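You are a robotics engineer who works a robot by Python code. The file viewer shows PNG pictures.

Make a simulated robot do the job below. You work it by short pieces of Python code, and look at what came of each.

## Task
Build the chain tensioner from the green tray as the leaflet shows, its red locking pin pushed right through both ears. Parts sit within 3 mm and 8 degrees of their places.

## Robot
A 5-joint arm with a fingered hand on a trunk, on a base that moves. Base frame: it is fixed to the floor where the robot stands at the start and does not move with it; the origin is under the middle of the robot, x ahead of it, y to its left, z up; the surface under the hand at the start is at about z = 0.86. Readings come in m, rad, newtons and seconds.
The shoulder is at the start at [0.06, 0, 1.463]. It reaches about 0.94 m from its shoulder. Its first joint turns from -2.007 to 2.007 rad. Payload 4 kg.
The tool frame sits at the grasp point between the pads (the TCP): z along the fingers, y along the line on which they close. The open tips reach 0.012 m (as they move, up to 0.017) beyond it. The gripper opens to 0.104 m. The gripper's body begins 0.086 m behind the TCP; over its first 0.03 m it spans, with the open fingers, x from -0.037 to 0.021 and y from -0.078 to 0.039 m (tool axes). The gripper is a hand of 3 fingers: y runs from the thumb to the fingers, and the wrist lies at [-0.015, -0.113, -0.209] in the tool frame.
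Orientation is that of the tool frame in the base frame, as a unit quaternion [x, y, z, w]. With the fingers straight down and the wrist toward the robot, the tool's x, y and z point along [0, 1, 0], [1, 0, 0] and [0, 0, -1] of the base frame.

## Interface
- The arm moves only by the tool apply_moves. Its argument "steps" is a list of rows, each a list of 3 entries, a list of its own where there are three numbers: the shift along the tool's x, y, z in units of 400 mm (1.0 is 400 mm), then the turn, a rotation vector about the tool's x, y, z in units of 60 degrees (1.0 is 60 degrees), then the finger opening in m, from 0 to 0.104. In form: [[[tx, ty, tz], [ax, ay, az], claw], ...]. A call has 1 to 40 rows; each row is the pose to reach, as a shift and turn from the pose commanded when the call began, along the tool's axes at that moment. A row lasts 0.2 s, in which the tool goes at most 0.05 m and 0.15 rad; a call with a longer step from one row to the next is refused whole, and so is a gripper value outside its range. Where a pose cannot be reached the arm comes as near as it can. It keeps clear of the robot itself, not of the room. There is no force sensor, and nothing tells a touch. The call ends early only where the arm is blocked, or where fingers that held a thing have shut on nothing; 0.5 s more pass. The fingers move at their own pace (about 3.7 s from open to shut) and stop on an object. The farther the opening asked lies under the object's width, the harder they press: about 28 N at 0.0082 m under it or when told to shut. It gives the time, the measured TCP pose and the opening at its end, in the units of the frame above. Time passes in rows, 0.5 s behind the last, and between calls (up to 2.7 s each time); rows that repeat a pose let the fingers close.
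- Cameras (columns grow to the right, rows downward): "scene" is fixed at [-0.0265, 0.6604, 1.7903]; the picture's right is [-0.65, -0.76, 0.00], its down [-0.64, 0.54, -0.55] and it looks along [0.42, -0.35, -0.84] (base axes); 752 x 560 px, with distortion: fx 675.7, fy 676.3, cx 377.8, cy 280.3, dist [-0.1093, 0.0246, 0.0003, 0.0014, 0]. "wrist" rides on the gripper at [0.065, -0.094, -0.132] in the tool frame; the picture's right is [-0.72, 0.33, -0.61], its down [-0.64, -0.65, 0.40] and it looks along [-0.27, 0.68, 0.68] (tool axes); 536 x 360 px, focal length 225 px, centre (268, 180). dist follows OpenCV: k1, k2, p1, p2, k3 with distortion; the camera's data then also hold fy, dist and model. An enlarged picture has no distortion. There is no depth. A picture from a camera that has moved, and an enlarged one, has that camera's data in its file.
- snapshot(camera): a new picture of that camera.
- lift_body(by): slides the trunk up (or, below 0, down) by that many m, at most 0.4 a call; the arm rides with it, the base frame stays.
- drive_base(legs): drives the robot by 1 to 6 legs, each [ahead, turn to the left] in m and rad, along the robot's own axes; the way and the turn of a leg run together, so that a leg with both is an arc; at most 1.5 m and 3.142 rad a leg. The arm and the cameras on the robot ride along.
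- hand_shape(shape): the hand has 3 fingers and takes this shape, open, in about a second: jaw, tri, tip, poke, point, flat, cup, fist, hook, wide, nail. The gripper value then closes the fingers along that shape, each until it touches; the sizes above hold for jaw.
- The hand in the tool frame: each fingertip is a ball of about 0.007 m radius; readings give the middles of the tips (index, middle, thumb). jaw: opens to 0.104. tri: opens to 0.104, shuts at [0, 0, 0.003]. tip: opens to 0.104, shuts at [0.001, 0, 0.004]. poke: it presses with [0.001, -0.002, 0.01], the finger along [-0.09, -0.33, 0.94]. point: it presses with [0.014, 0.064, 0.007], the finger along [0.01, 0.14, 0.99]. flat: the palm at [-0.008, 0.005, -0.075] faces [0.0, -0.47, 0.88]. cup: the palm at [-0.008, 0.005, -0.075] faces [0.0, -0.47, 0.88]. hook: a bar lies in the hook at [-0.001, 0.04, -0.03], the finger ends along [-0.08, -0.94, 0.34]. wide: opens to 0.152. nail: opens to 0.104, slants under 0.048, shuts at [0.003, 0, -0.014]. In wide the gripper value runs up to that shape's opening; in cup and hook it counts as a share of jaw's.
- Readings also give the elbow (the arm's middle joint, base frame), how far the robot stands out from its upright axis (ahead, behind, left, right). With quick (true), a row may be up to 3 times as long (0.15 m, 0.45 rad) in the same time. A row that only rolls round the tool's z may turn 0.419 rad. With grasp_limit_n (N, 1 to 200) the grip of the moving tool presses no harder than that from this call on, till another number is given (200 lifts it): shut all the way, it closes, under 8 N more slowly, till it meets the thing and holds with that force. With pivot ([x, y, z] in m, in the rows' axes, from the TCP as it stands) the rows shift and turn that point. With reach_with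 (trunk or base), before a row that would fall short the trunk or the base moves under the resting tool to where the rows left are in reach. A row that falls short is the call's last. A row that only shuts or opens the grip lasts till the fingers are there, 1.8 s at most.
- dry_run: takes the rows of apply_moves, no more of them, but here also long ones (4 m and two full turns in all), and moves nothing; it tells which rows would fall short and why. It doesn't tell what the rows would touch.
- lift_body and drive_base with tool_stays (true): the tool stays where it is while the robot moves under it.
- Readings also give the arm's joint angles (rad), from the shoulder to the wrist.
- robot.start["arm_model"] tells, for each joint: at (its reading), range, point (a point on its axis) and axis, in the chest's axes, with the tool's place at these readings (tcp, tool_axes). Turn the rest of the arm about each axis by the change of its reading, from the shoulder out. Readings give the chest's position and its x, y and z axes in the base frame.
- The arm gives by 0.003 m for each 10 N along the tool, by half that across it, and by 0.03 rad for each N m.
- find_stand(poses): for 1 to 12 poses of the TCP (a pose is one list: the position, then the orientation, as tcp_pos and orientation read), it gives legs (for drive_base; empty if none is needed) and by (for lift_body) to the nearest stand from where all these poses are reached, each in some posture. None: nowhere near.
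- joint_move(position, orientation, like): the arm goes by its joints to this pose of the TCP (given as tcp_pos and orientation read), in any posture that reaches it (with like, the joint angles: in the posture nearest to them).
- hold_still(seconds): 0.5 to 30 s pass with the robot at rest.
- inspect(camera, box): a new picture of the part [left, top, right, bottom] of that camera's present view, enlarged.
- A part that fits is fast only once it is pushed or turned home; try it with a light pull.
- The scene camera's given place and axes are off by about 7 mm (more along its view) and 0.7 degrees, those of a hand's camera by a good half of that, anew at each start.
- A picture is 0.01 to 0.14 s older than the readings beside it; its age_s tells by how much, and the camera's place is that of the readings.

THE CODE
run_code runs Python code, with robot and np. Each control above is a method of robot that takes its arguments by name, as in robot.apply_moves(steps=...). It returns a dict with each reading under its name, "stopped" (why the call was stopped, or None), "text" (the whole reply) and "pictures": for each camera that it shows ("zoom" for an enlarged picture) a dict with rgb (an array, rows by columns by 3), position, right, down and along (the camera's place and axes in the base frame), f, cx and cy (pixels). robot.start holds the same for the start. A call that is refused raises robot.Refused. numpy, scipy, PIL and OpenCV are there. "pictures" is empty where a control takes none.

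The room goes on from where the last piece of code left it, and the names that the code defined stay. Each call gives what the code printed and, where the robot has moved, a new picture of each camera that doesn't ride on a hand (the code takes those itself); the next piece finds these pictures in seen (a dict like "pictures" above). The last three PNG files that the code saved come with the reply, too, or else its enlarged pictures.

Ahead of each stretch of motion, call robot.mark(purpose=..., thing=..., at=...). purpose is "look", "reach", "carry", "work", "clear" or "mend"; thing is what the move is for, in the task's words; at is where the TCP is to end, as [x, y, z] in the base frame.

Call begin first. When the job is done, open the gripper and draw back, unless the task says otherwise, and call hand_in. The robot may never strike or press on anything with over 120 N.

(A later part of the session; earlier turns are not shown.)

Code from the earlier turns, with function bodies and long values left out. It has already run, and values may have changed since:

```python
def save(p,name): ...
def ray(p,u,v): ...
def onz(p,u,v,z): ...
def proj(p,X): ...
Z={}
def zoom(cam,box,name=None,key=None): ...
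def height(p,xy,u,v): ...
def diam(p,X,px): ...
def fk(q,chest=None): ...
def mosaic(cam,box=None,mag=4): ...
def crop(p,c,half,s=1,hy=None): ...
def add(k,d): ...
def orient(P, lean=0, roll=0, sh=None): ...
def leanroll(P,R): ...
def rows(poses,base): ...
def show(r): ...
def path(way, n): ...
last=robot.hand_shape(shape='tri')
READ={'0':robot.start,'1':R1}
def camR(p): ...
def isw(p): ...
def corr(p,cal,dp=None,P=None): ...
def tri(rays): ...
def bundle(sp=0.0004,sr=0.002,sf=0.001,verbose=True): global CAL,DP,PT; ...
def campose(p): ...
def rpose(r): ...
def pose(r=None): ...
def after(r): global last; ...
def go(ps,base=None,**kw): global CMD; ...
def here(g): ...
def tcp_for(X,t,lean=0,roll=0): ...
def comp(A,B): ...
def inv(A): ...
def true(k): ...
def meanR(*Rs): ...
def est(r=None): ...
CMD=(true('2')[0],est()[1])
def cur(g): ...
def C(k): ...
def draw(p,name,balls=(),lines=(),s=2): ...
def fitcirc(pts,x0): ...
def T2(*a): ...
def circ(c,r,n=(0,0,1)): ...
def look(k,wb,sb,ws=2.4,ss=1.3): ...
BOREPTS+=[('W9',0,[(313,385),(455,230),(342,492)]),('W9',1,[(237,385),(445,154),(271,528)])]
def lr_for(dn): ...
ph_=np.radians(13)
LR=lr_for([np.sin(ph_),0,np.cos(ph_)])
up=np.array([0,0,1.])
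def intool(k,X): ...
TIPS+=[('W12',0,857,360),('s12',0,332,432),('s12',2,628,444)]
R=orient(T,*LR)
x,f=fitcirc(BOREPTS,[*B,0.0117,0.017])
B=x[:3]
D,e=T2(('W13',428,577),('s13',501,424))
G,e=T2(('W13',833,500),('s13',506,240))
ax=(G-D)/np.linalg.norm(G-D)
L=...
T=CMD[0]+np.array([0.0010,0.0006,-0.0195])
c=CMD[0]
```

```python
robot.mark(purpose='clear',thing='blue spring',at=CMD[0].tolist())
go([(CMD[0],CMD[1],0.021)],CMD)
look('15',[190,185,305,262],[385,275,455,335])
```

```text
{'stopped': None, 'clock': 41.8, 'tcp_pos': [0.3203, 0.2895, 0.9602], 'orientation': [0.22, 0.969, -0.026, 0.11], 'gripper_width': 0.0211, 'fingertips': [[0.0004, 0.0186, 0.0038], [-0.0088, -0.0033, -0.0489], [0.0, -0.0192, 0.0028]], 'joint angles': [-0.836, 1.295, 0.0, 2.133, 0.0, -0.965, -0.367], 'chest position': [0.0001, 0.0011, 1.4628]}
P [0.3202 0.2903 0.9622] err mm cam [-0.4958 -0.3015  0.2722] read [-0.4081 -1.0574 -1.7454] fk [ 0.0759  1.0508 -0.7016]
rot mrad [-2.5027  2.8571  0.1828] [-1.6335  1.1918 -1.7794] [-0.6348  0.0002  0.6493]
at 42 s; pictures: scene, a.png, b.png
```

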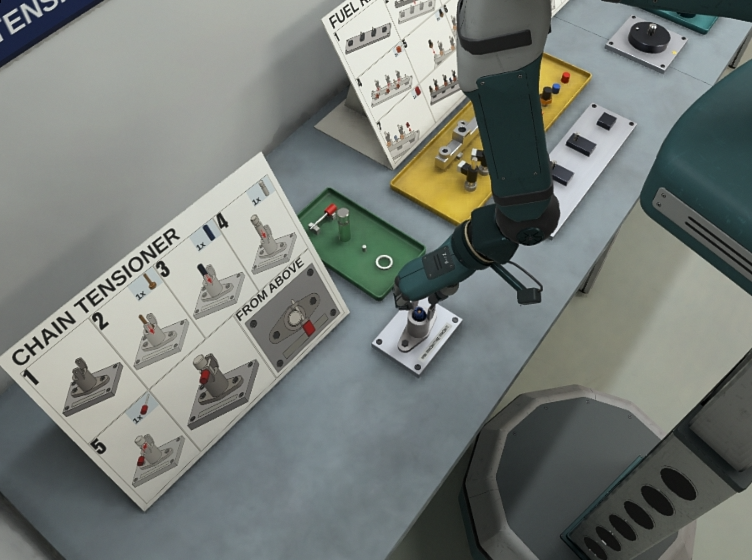

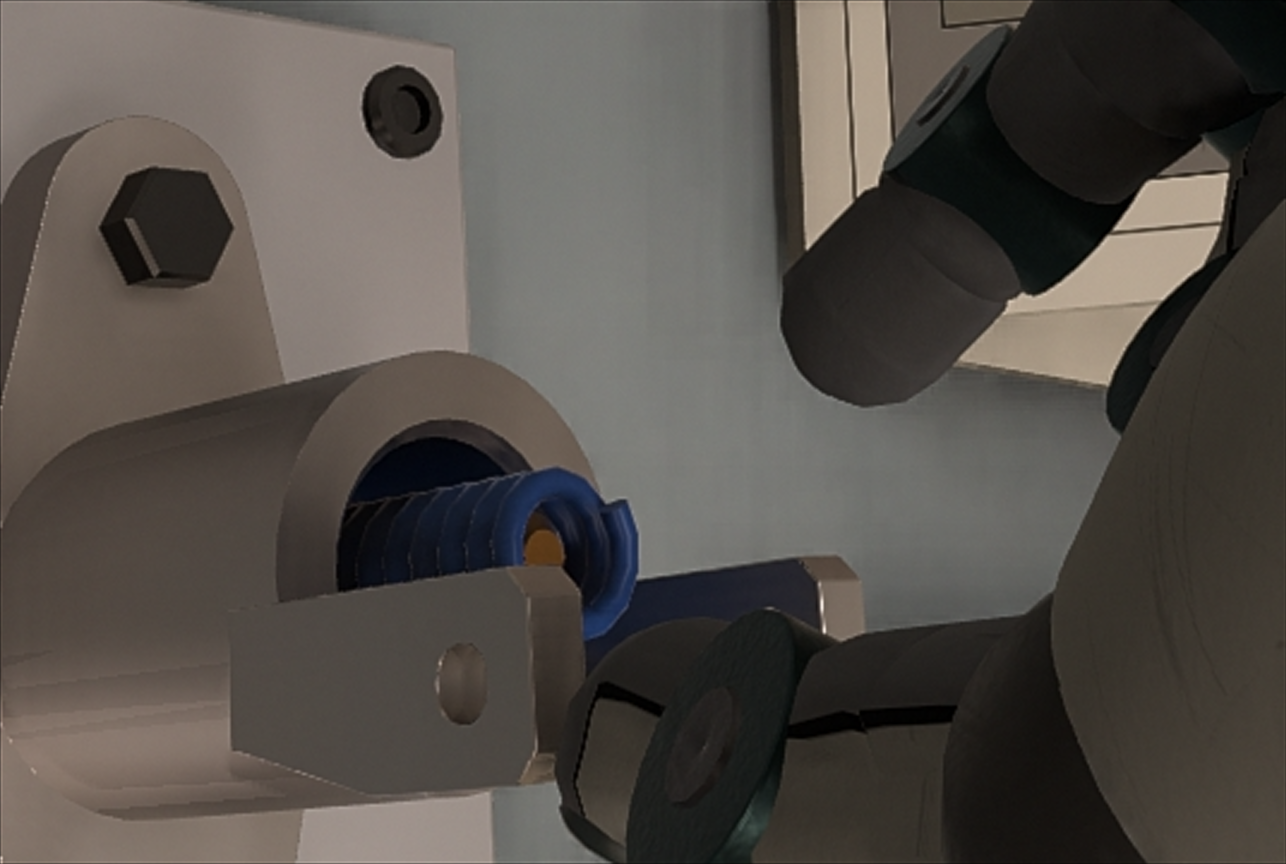

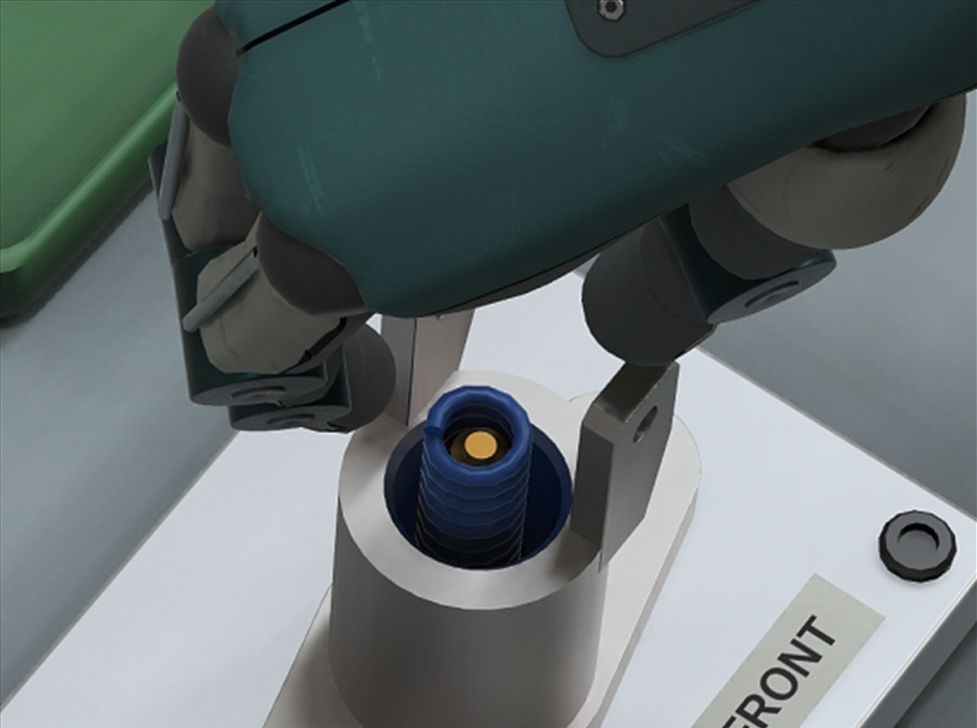

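```python
add('W15',dict(nOL=(528,599),nH=(462,683),c4=(453,47),s4=(407,110),fIL=(819,581),fOL=(861,578),gin=(544,552)))
add('W13',dict(fH=(593,673)))
sd=bundle(sp=0.0007,verbose=False); print(CAL*1e3,DP['15']*1e3,(true('15')[0]-CMD[0])*1e3)
x,f=fitcirc(BOREPTS,[*B,0.0117,0.017]); B=x[:3]
print(B,(T2(('W15',566,555),('s15',478,432))[0]-B)*1e3,(PT['fH']-B)*1e3,(PT['nH']-B)*1e3)
zt=0.8668; pb=onz(C('p0'),526,460,zt); ptop=height(C('p0'),pb[:2],505,163); print(pb,ptop)
PINCH=np.array([0.0006,-0.0012,0.0033])
T=tcp_for(ptop-up*0.006,PINCH)-np.array([0.0003,-0.0006,0])
robot.mark(purpose='reach',thing='steel plunger in the green tray',at=T.tolist())
c=CMD[0]
ps=path([cur(0.021),[c[0]+0.012,c[1]-0.002,0.977,*(LR*0.9),0.024],[0.46,0.270,0.982,*(LR*0.2),0.034],[T[0]-0.003,T[1],0.96,0,0,0.034],[*T,0,0,0.034]],18)
go(ps,CMD)
look('16',[195,175,310,252],[305,190,390,252])
```

```text
[ 3.8608 -5.7116 -5.3254  2.517   1.4893 -3.1232  9.7574 -7.8876  1.2965  1.2043 -2.3648 -2.9423  0.0022  0.1071] [-0.0921 -0.2298 -0.4876  0.0268 -0.1982 -0.3198] [-0.4691 -0.4997 -0.0476]
[0.3205 0.2887 0.9233] [ 0.9976 -0.0728 11.8791] [13.7624 -6.2485 19.9372] [-14.29   -12.7441  19.9783]
[0.5397 0.2594 0.8668] [0.5397 0.2594 0.9357]
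{'stopped': None, 'clock': 45.9, 'tcp_pos': [0.5412, 0.2594, 0.9336], 'orientation': [0.524, 0.852, 0.001, 0.001], 'gripper_width': 0.0314, 'fingertips': [[-0.0001, 0.0237, 0.0037], [-0.0098, -0.0042, -0.0474], [0.0004, -0.0247, 0.0033]], 'joint angles': [-0.466, 1.389, 0.0, 1.597, 0.0, -0.492, -0.003], 'chest position': [0.0001, 0.001, 1.4628]}
P [0.5406 0.2589 0.9331] err mm cam [-0.1232 -1.0295  0.0811] read [ 0.4937 -0.5592  0.6052] fk [ 0.7353 -0.1938  0.8823]
rot mrad [-1.8344  1.3466  0.7733] [ 0.6558 -2.7506 -0.0971] [-0.7866 -2.4034  0.15  ]
at 46 s; pictures: scene, a.png, b.png
```

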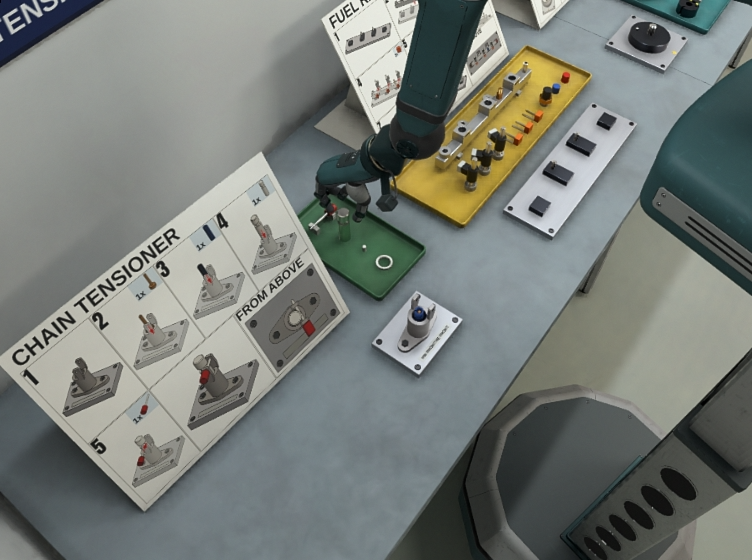

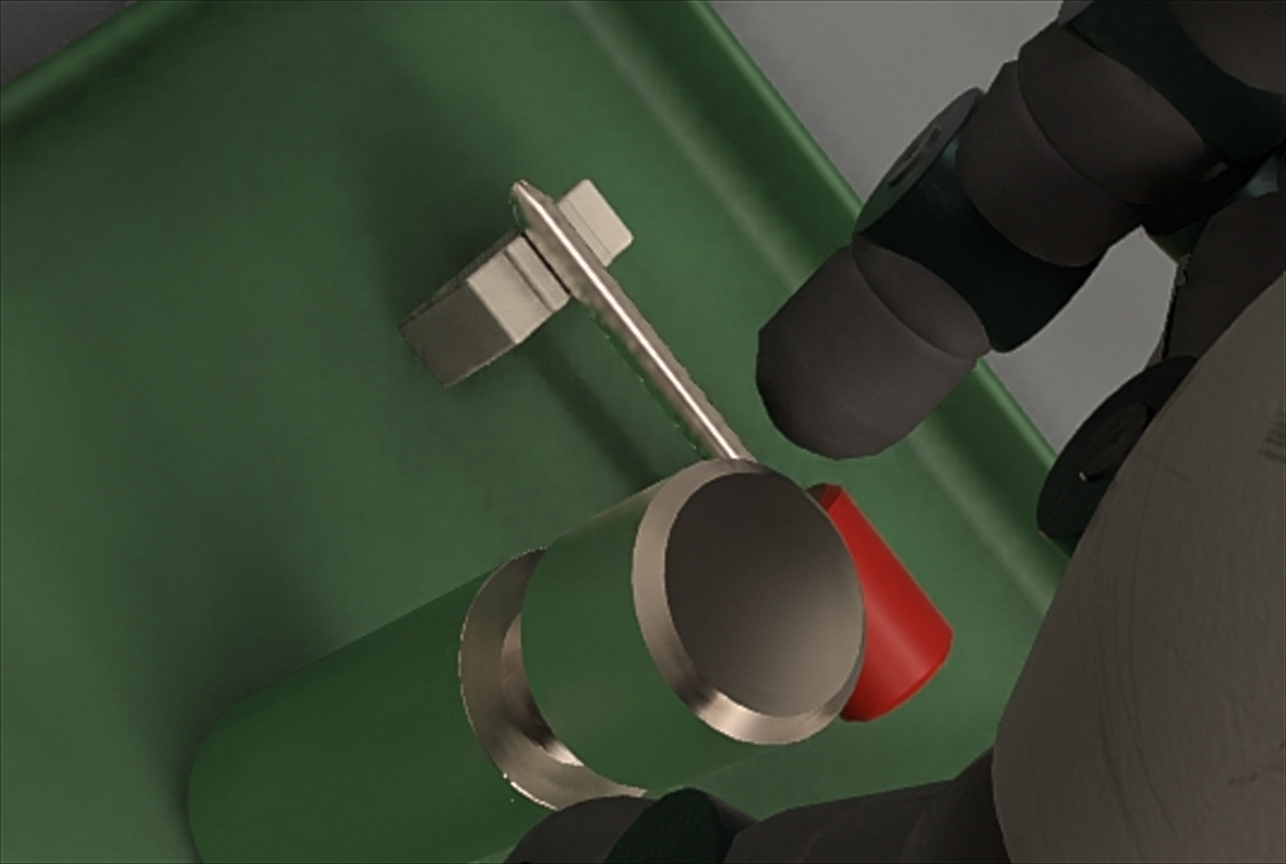

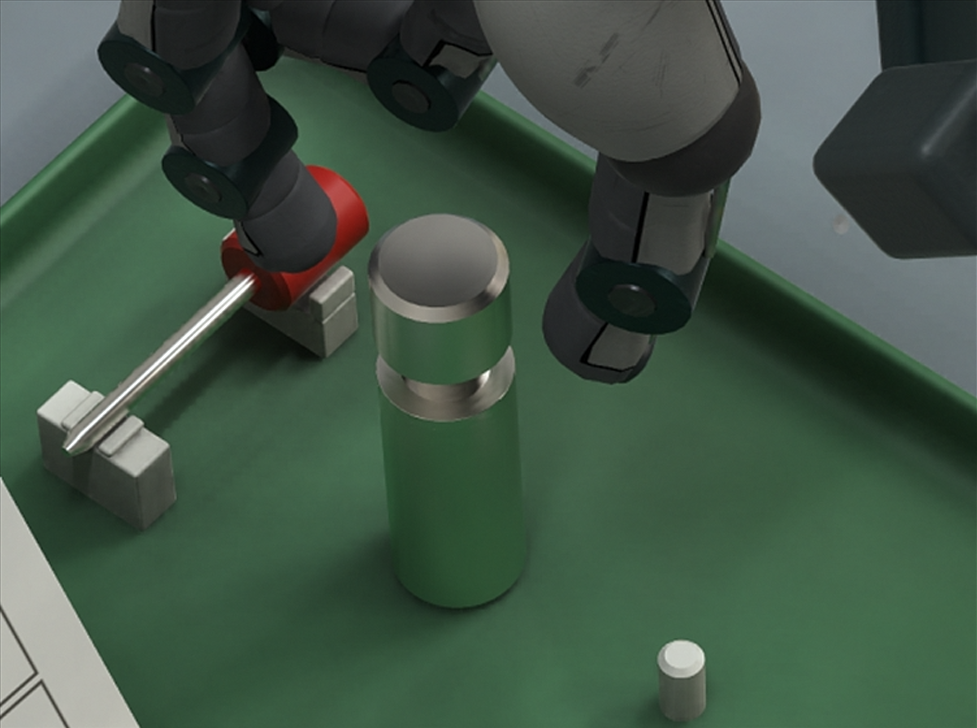

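```python
add('W16',dict(ptop=(765,593),pintip=(518,187),rA=(468,278),rB=(517,343),rC=(399,328),rD=(446,388),rE=(587,178)))
add('s16',dict(ptop=(439,261),pintip=(69,450),rA=(137,477),rB=(171,446),rC=(142,531),rD=(177,499),rE=(37,412)))
TIPS+=[('W16',0,841,373),('s16',0,286,226),('s16',2,598,327)]
sd=bundle(sp=0.0007,verbose=False); print(CAL*1e3,DP['16']*1e3,(true('16')[0]-CMD[0])*1e3)
print(PT['ptop'],intool('16',PT['ptop']))
for n in['pintip','rA','rB','rC','rD','rE']: print(n,PT[n])
x,f=fitcirc(BOREPTS,[*B,0.0117,0.017]); B=x[:3];print(B)
```

```text
[ 3.8573 -5.6904 -5.6132  2.5184  1.5991 -2.7361  9.744  -8.2947  1.0971  1.2045 -2.3912 -2.9267 -0.0013  0.1129] [-0.0244  0.32    0.1874  0.1903 -0.2696  0.2745] [ 0.0671 -1.2991  0.3557]
[0.5395 0.2594 0.9355] [ 1.2013 -0.8481 -2.1098]
pintip [0.5823 0.2984 0.8818]
rA [0.5734 0.2928 0.8796]
rB [0.575  0.2852 0.8791]
rC [0.5741 0.2926 0.8653]
rD [0.5752 0.2852 0.8659]
rE [0.5929 0.2966 0.879 ]
[0.3204 0.2887 0.9233]
at 46 s; pictures: none, as the robot has not moved
```

```python
T=CMD[0]+CMD[1]@np.array([0.0004,0.0003,0.0006]); R=orient(T)
robot.mark(purpose='reach',thing='steel plunger in the green tray',at=T.tolist())
go([(T,R,0.034),(T,R,0.0),(T,R,0.0)],CMD,grasp_limit_n=10)
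zoom('scene',[305,190,390,252],'c.png')
if 0.014<last['gripper_width']<0.022:
    T=tcp_for([B[0],B[1],0.956],[0.0008,-0.0015,0.0665])-np.array([0.0,-0.0005,-0.0005]); print(T)
    robot.mark(purpose='carry',thing='steel plunger over the spring into the bore',at=T.tolist())
    c=CMD[0]
    go(path([cur(0),[c[0]-0.001,c[1],c[2]+0.03,0,0,0],[c[0]-0.05,c[1]+0.008,1.012,0,0,0],[T[0]+0.05,T[1]-0.007,1.034,0,0,0],[*T,0,0,0]],22),CMD)
    look('17',[180,190,305,274],[375,258,470,333])
```

```text
{'stopped': None, 'clock': 47.7, 'tcp_pos': [0.5406, 0.2586, 0.9335], 'orientation': [0.524, 0.852, 0.001, 0.001], 'gripper_width': 0.0134, 'fingertips': [[0.0005, 0.0129, 0.0038], [-0.0085, -0.0031, -0.0545], [-0.0007, -0.0162, 0.0028]], 'joint angles': [-0.466, 1.393, 0.0, 1.593, 0.0, -0.492, -0.002], 'chest position': [-0.0, 0.001, 1.4628]}
P [0.5408 0.2598 0.9333] err mm cam [-0.0099 -0.6645  0.8842] read [-0.1935 -1.8515  1.1052] fk [ 0.6284 -0.6062  0.1291]
rot mrad [-1.6232  0.4082 -1.4652] [ 0.6568 -2.7504 -0.829 ] [-0.2478 -2.1321 -1.3799]
at 48 s; pictures: scene, c.png
```

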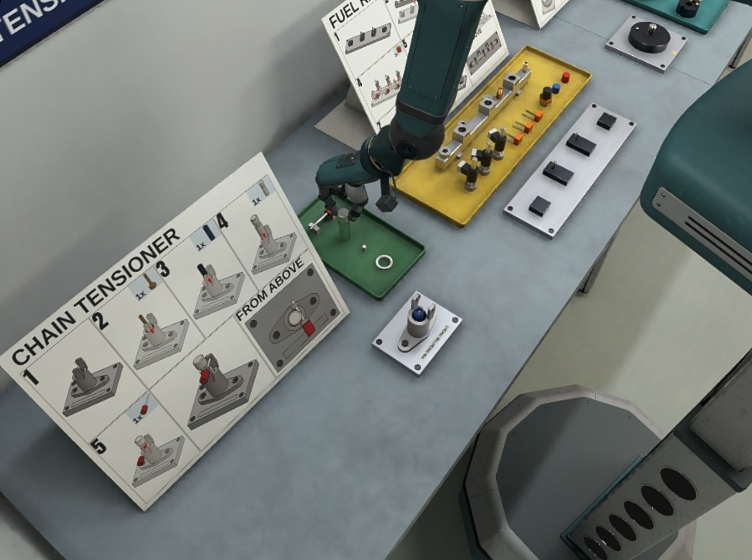

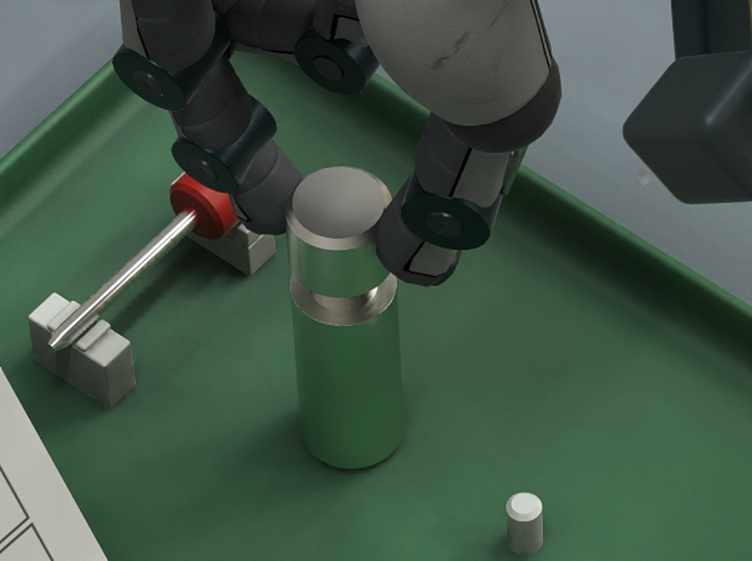

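```python
T=tcp_for([B[0],B[1],0.956],[0.0005,-0.0015,0.0665])-np.array([0.0,-0.0005,-0.0005]); print(T)
robot.mark(purpose='carry',thing='steel plunger over the spring into the bore',at=T.tolist())
c=CMD[0]
go(path([cur(0),[c[0]-0.001,c[1],c[2]+0.03,0,0,0],[c[0]-0.05,c[1]+0.008,1.012,0,0,0],[T[0]+0.05,T[1]-0.007,1.034,0,0,0],[*T,0,0,0]],24),CMD)
look('17',[180,190,305,274],[375,258,470,333])
```

```text
[0.3218 0.29   1.023 ]
{'stopped': None, 'clock': 52.8, 'tcp_pos': [0.3227, 0.2897, 1.0205], 'orientation': [0.378, 0.926, 0.001, 0.001], 'gripper_width': 0.0134, 'fingertips': [[0.0005, 0.0129, 0.0038], [-0.0088, -0.0017, -0.0588], [-0.0007, -0.0162, 0.0028]], 'joint angles': [-0.794, 1.096, 0.0, 2.269, 0.0, -0.871, -0.002], 'chest position': [0.0001, 0.0011, 1.4628]}
P [0.3218 0.289  1.0217] err mm cam [-0.0088 -1.0089 -1.2857] read [ 0.8916 -0.2668 -2.5   ] fk [ 1.4806  0.222  -1.3819]
rot mrad [-0.3885 -1.0934 -0.839 ] [ 1.0983 -2.6059 -2.0521] [ 0.4532 -2.0981 -2.2659]
at 53 s; pictures: scene, a.png, b.png
```

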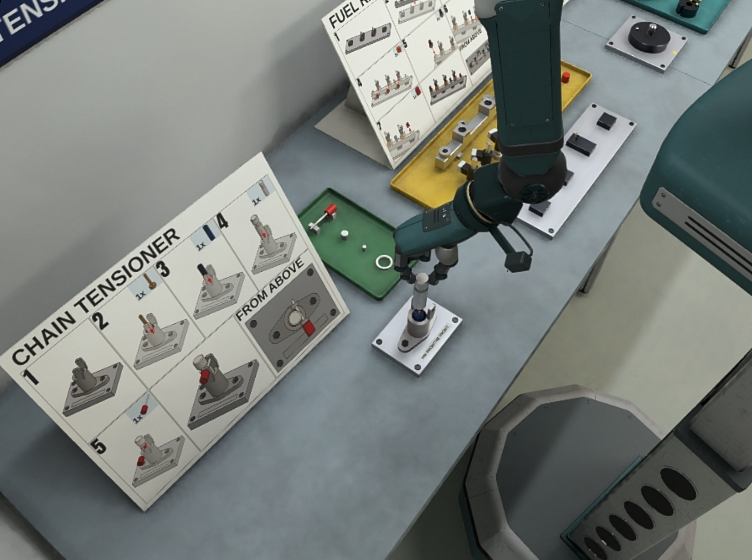

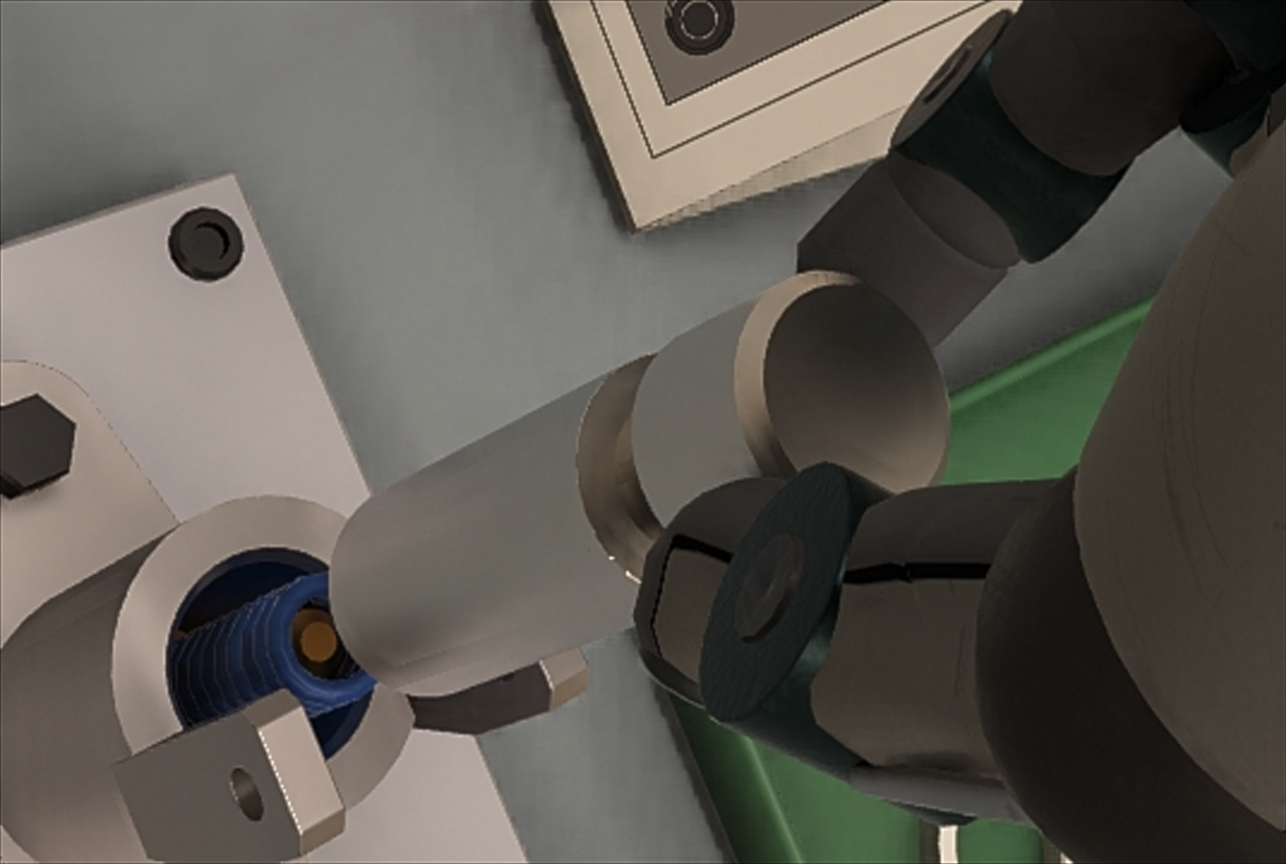

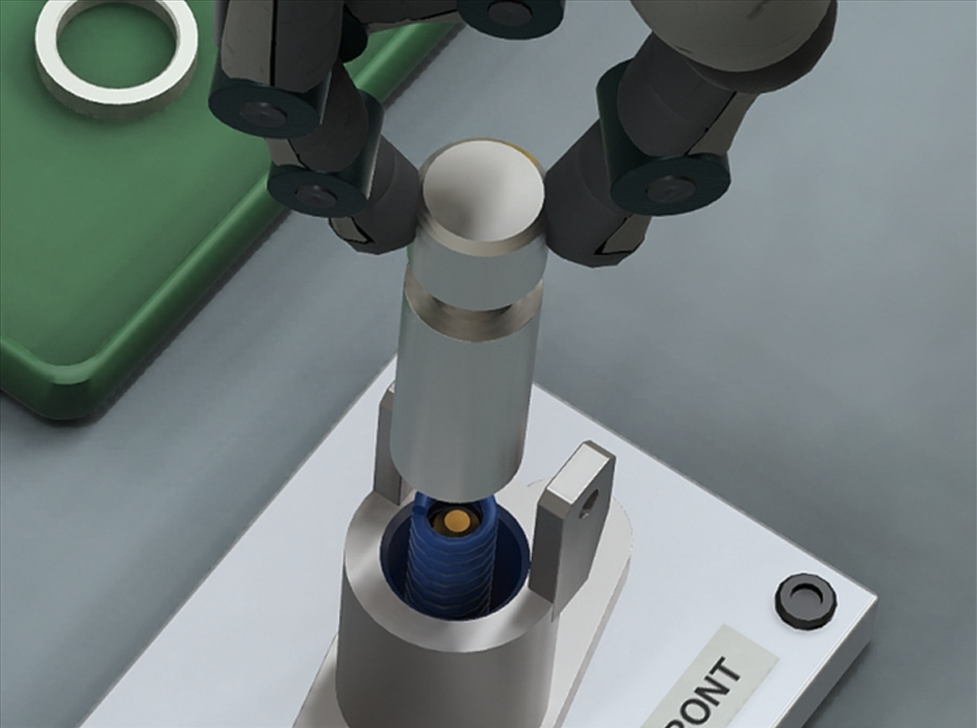

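```python
add('W17',dict(nOL=(258,729),nIL=(300,703),nIR=(344,809),nOR=(302,835),nH=(247,794),c4=(234,174),s4=(209,242),L2=(669,104),gin=(318,642)))
sd=bundle(sp=0.0007,verbose=False); print(CAL*1e3,DP['17']*1e3,(true('17')[0]-CMD[0])*1e3)
x,f=fitcirc(BOREPTS,[*B,0.0117,0.017]); B=x[:3]
D,e=T2(('W17',425,589),('s17',457,446)); print('bot',D,e,(D-B)*1e3)
G,e=T2(('W17',857,393),('s17',484,190)); print('top',G,e,(G-B)*1e3)
ax=(G-D)/np.linalg.norm(G-D); print(ax,intool('17',D),intool('17',G))
L=[circ(B,x[3]),circ(B,x[4]),circ(D,0.01,ax),circ(G,0.0085,ax),circ(G-ax*0.0243,0.01,ax),circ(G-ax*0.0157,0.01,ax)]
draw(C('W17'),'a.png',lines=L,s=1);draw(C('s17'),'b.png',lines=L,s=1)
```

```text
[ 4.3402 -6.0988 -5.7309  3.0136  2.1429 -2.8086 10.334  -8.1572  0.9338  1.1712 -2.2888 -2.9155 -0.0015  0.1362] [0.495  0.1277 0.612  0.7308 0.4835 0.3436] [ 0.7221 -0.5254 -0.9422]
bot [0.3216 0.2894 0.9545] [np.float64(1.3392959484138052e-05), np.float64(1.3392959484439774e-05)] [ 1.2434  0.6806 31.3005]
top [0.321  0.2894 1.0242] [np.float64(0.00012152313371496812), np.float64(0.00012152313371479425)] [  0.6704   0.7151 100.997 ]
[-0.0082  0.0005  1.    ] [ 0.6799 -0.7759 67.5709] [ 1.0711 -1.0992 -2.1261]
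at 53 s; pictures: a.png, b.png
```

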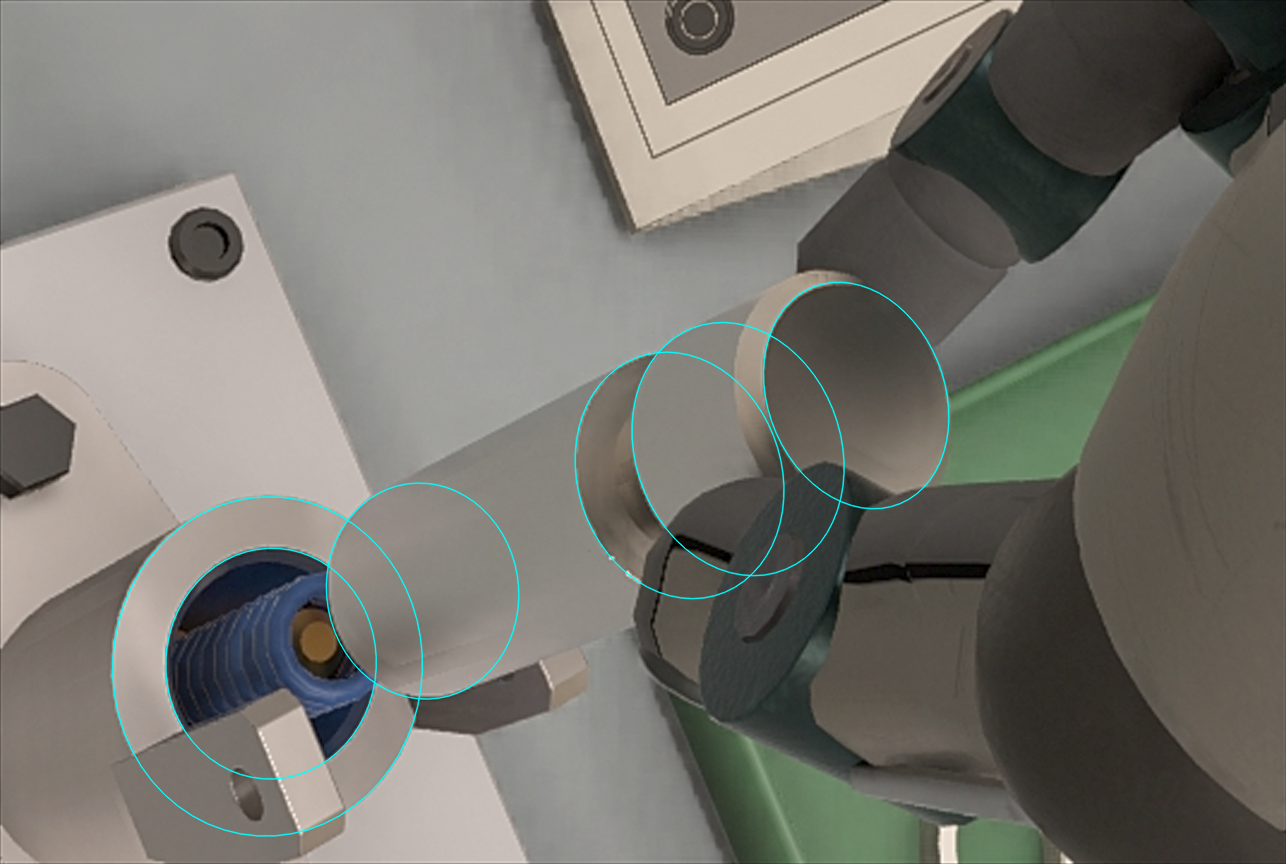

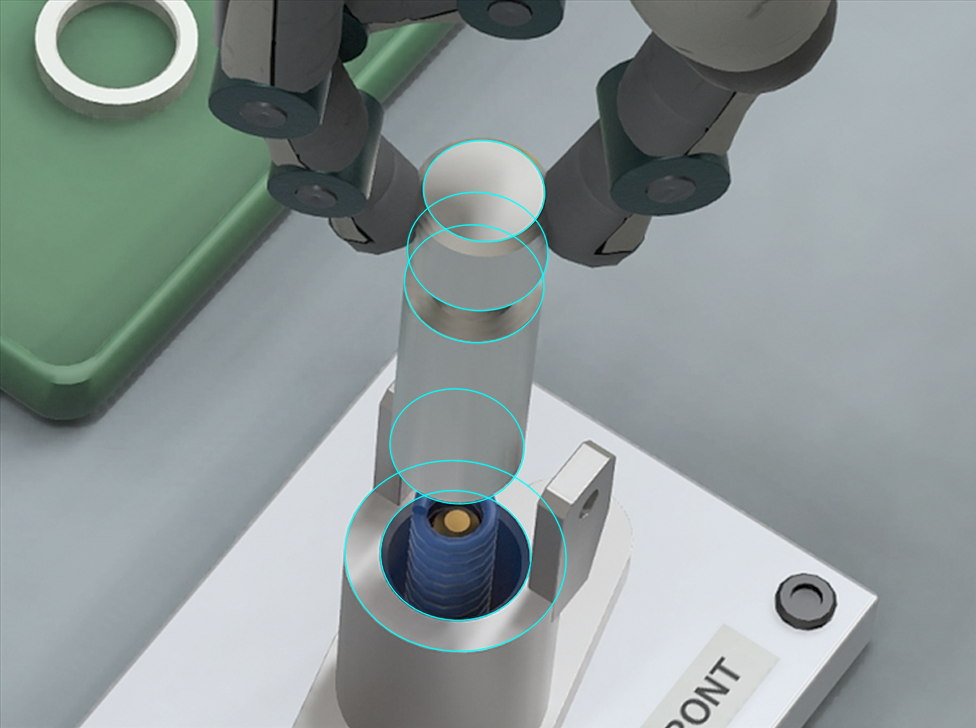

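```python
c=CMD[0]; T=c+np.array([-0.0011,-0.0008,-0.037])
robot.mark(purpose='carry',thing='steel plunger over the spring into the bore',at=T.tolist())
go(path([cur(0),[c[0]-0.0009,c[1]-0.0008,c[2]-0.005,0,0,0],[*T,0,0,0]],11),CMD)
look('18',[180,190,305,274],[375,258,470,333])
```

```text
{'stopped': None, 'clock': 55.3, 'tcp_pos': [0.3211, 0.2887, 0.985], 'orientation': [0.378, 0.926, 0.001, 0.0], 'gripper_width': 0.0122, 'fingertips': [[0.0001, 0.0143, 0.0048], [-0.0088, -0.0017, -0.0588], [-0.0005, -0.0166, 0.003]], 'joint angles': [-0.798, 1.213, 0.0, 2.192, 0.0, -0.913, 0.0], 'chest position': [0.0001, 0.0012, 1.4628]}
P [0.3196 0.2894 0.9858] err mm cam [-1.1092  0.2079 -0.1518] read [ 0.3916 -0.4668 -1.    ] fk [ 0.2305  1.0519 -0.2289]
rot mrad [ 0.1395 -0.4022 -1.008 ] [ 1.8523 -0.7533 -2.6399] [ 2.7313 -2.6302 -0.4497]
at 55 s; pictures: scene, a.png, b.png
```

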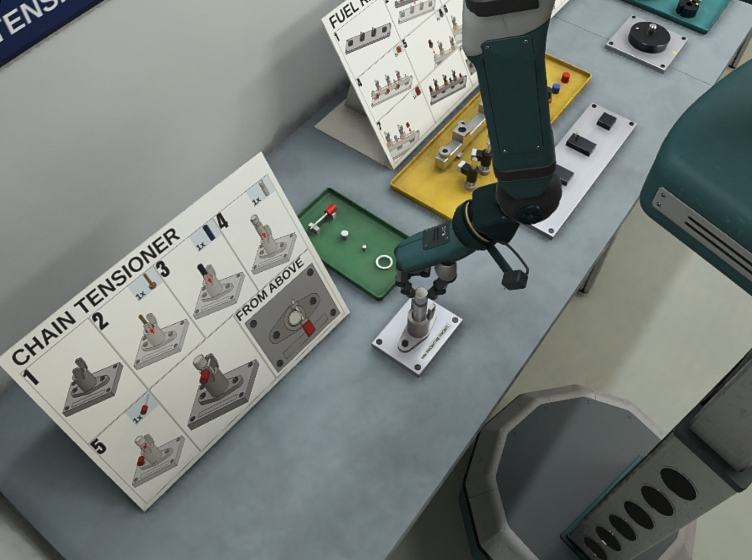

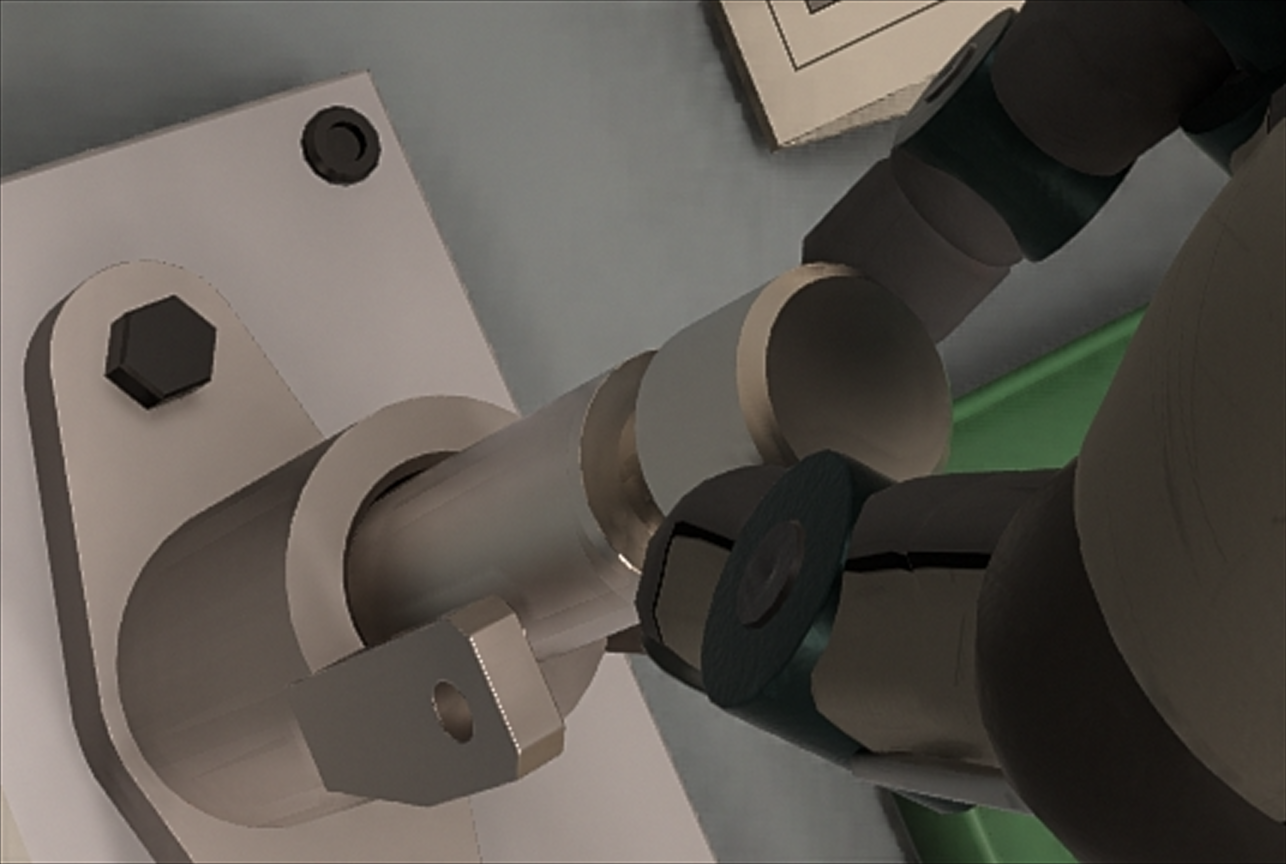

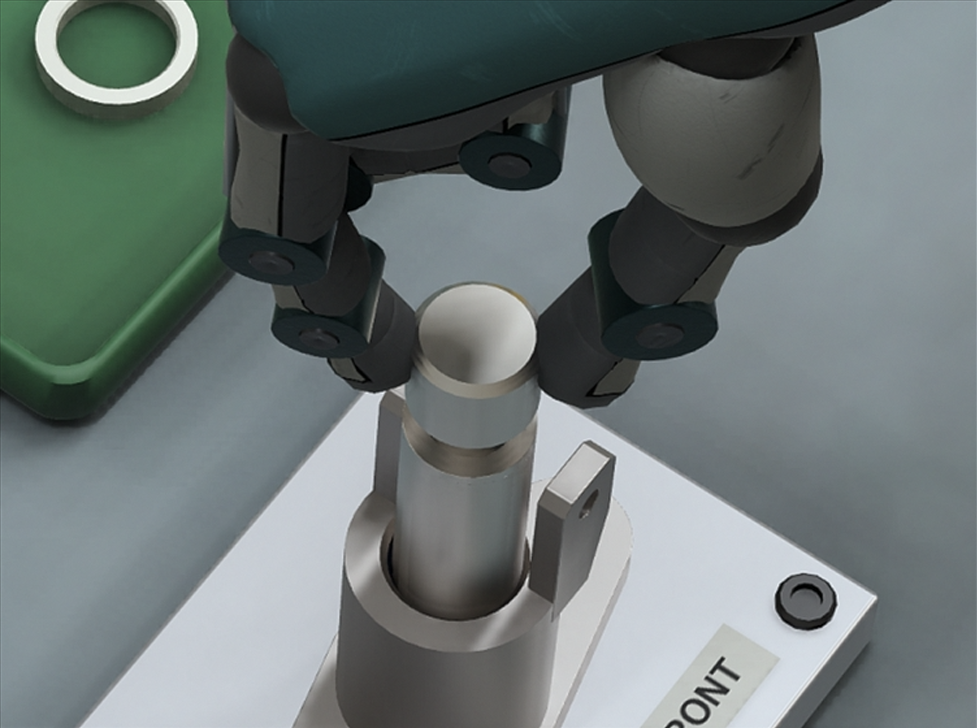

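```python
del READ['18']
c=CMD[0]; T=c+np.array([0,0,-0.0235])
robot.mark(purpose='carry',thing='steel plunger over the spring into the bore',at=T.tolist())
go(path([cur(0),[*T,0,0,0]],8),CMD)
look('19',[195,200,305,274],[385,275,455,335])
```

```text
{'stopped': None, 'clock': 57.1, 'tcp_pos': [0.3214, 0.2881, 0.9626], 'orientation': [0.378, 0.926, 0.001, 0.0], 'gripper_width': 0.0122, 'fingertips': [[0.0001, 0.0143, 0.0048], [-0.0088, -0.0017, -0.0588], [-0.0005, -0.0166, 0.003]], 'joint angles': [-0.796, 1.285, 0.0, 2.135, 0.0, -0.925, 0.0], 'chest position': [0.0001, 0.0012, 1.4628]}
P [0.3198 0.2878 0.9647] err mm cam [-0.8756 -1.3507  2.2138] read [ 0.6916 -1.0668  0.1   ] fk [ 0.2989  0.0098 -0.2129]
rot mrad [ 1.4715  1.0585 -2.2084] [ 1.8523 -0.7533 -2.6399] [ 0.5827 -0.5365 -2.4498]
at 57 s; pictures: scene, a.png, b.png
```

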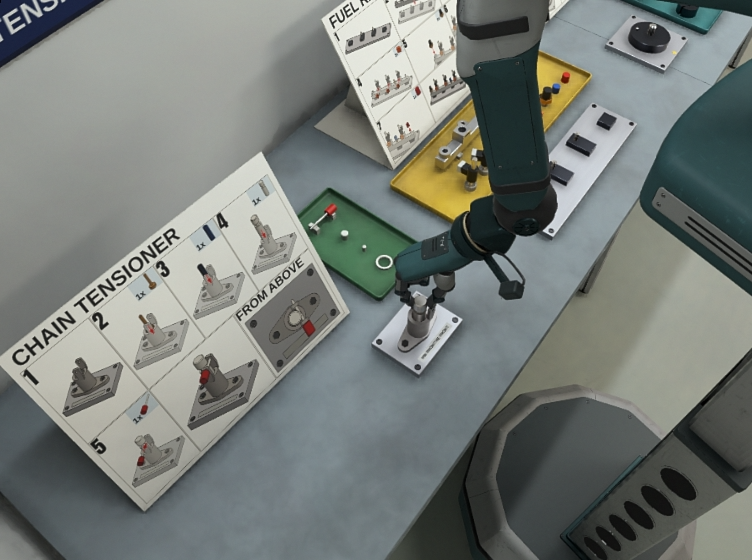

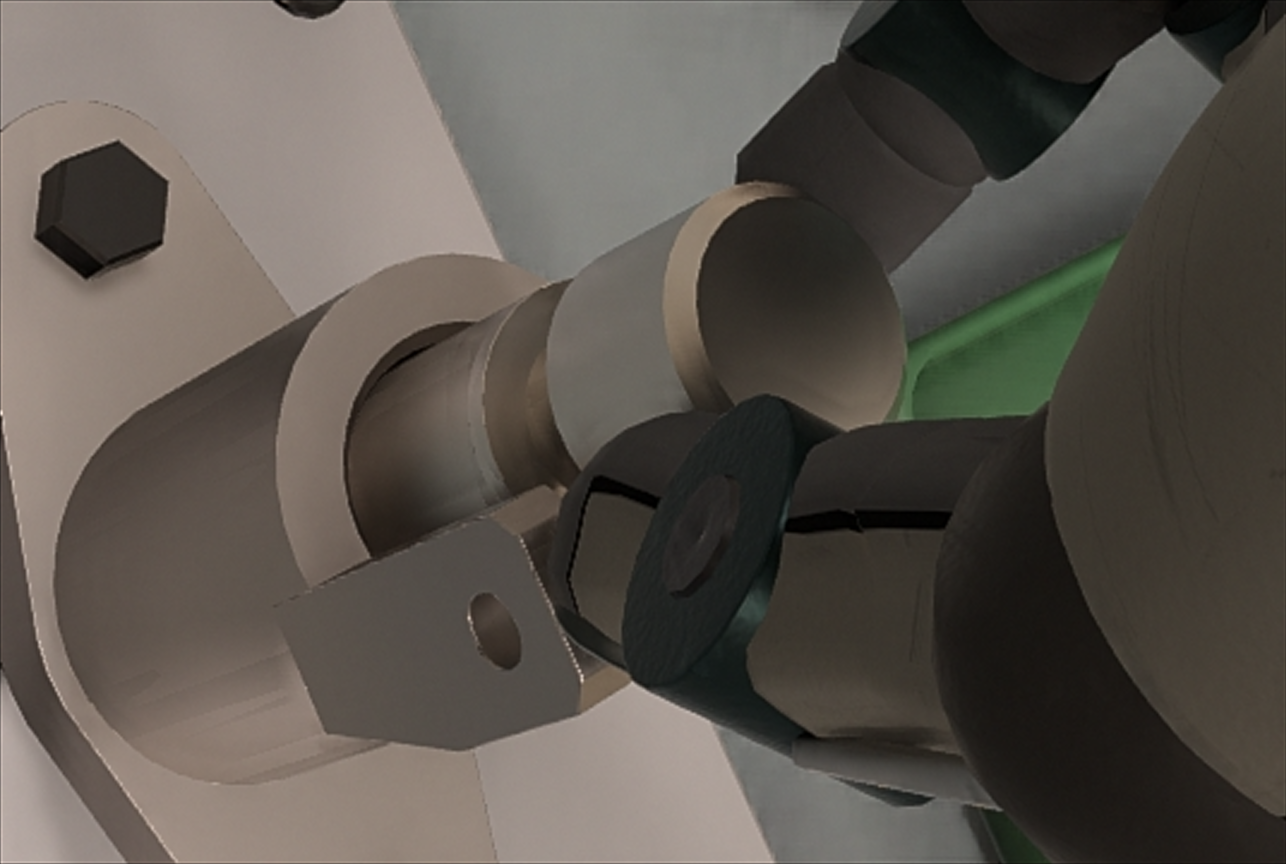

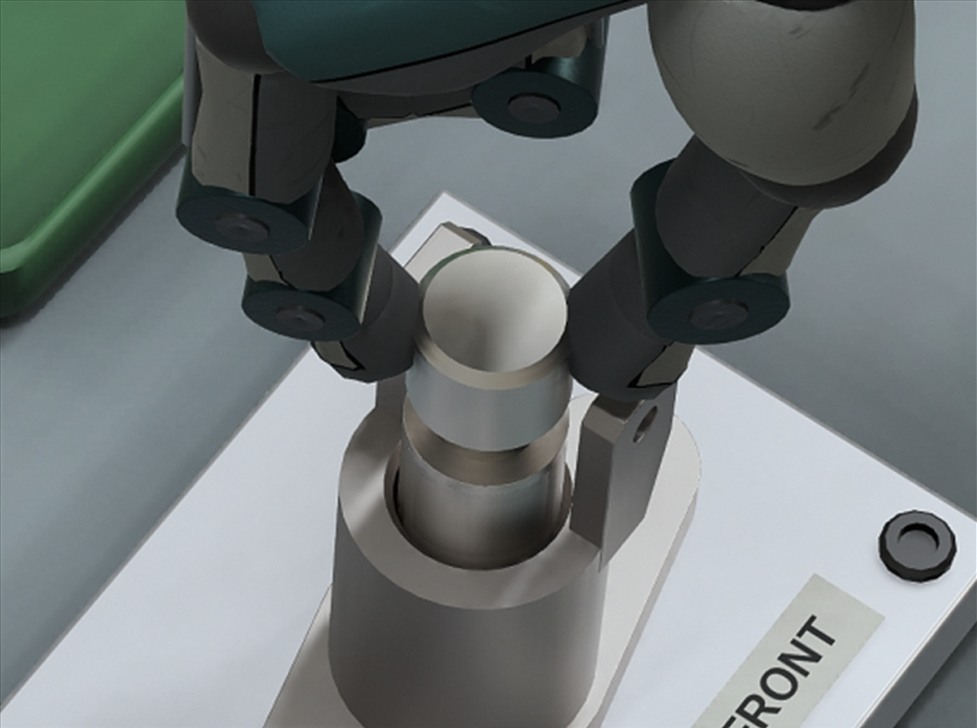

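```python
print((height(C('s19'),B[:2],495,311)-B)*1e3)
del READ['19']
robot.mark(purpose='clear',thing='steel plunger',at=CMD[0].tolist())
go([(CMD[0],CMD[1],0.03)],CMD)
look('20',[195,200,305,274],[385,275,455,335])
```

```text
[ 0.0447  0.0423 41.3635]
{'stopped': None, 'clock': 58.4, 'tcp_pos': [0.3213, 0.2884, 0.9623], 'orientation': [0.378, 0.926, 0.001, 0.0], 'gripper_width': 0.0294, 'fingertips': [[0.0007, 0.0223, 0.0039], [-0.0095, -0.0037, -0.0481], [0.0005, -0.0235, 0.0029]], 'joint angles': [-0.796, 1.285, 0.0, 2.133, 0.0, -0.925, 0.0], 'chest position': [-0.0, 0.0011, 1.4628]}
P [0.3197 0.2881 0.9645] err mm cam [-1.0105 -1.0173  1.9898] read [ 0.5916 -0.7668 -0.2   ] fk [ 0.983   0.7105 -0.1074]
rot mrad [ 1.5863  1.2956 -2.047 ] [ 1.8523 -0.7533 -2.6399] [ 2.0133 -1.9341 -2.4498]
at 58 s; pictures: scene, a.png, b.png
```

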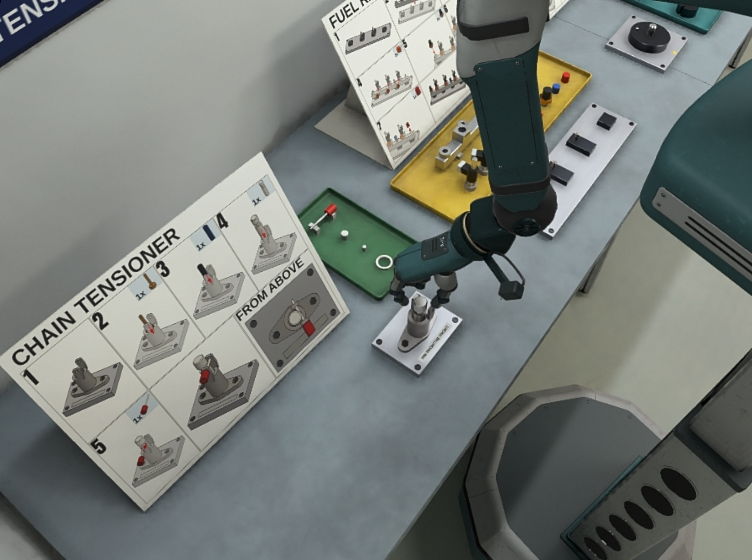

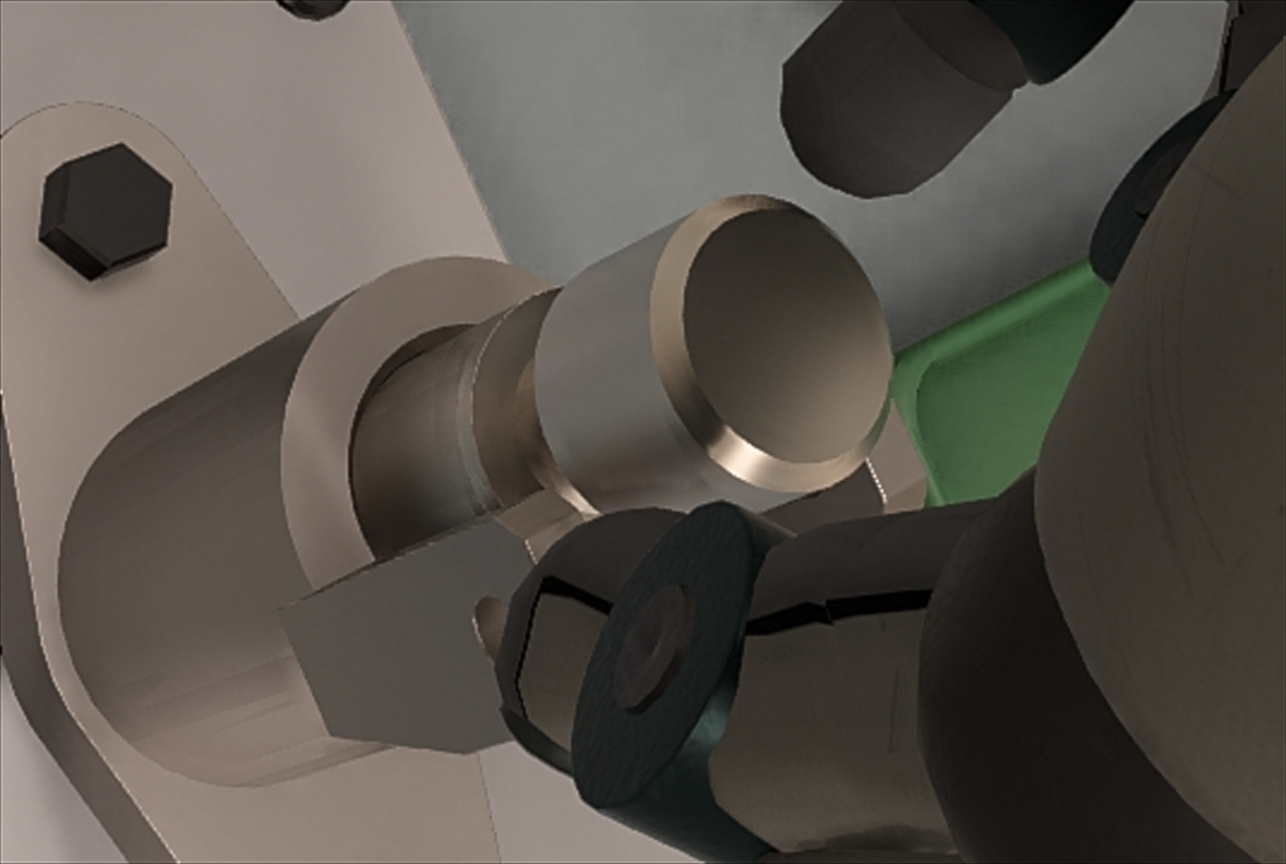

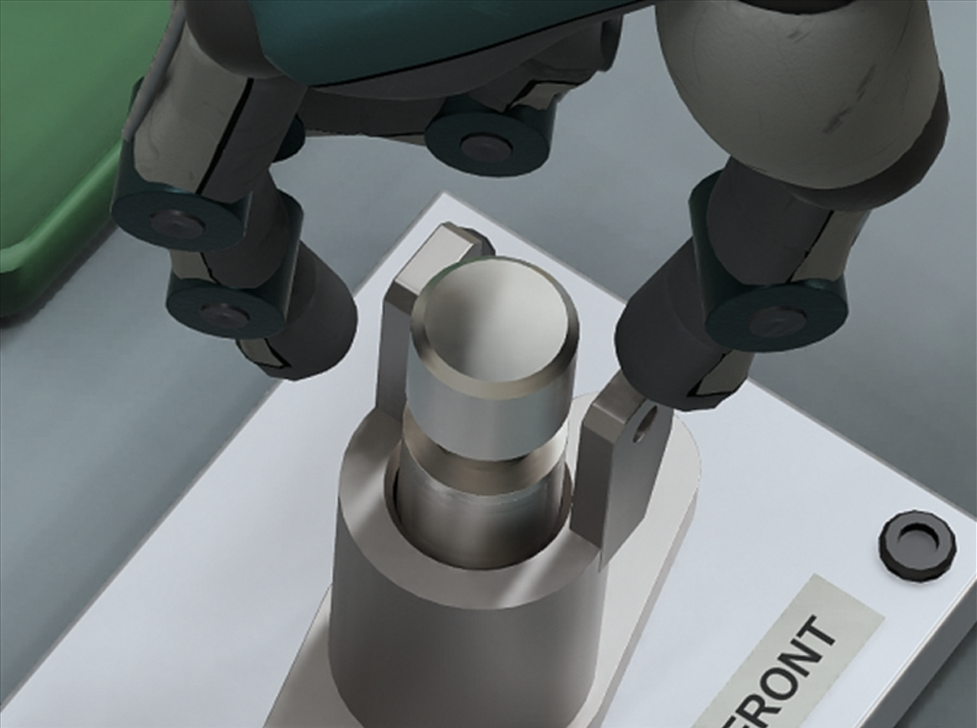

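```python
print((height(C('s20'),B[:2],496,320)-B)*1e3)
del READ['20']
Z['p1']=crop(zoom('scene',[304,198,348,238]),(376,280),376,1.7,280); save(Z['p1'],'a.png')
```

```text
[-0.1156 -0.1093 39.3696]
at 58 s; pictures: a.png
```

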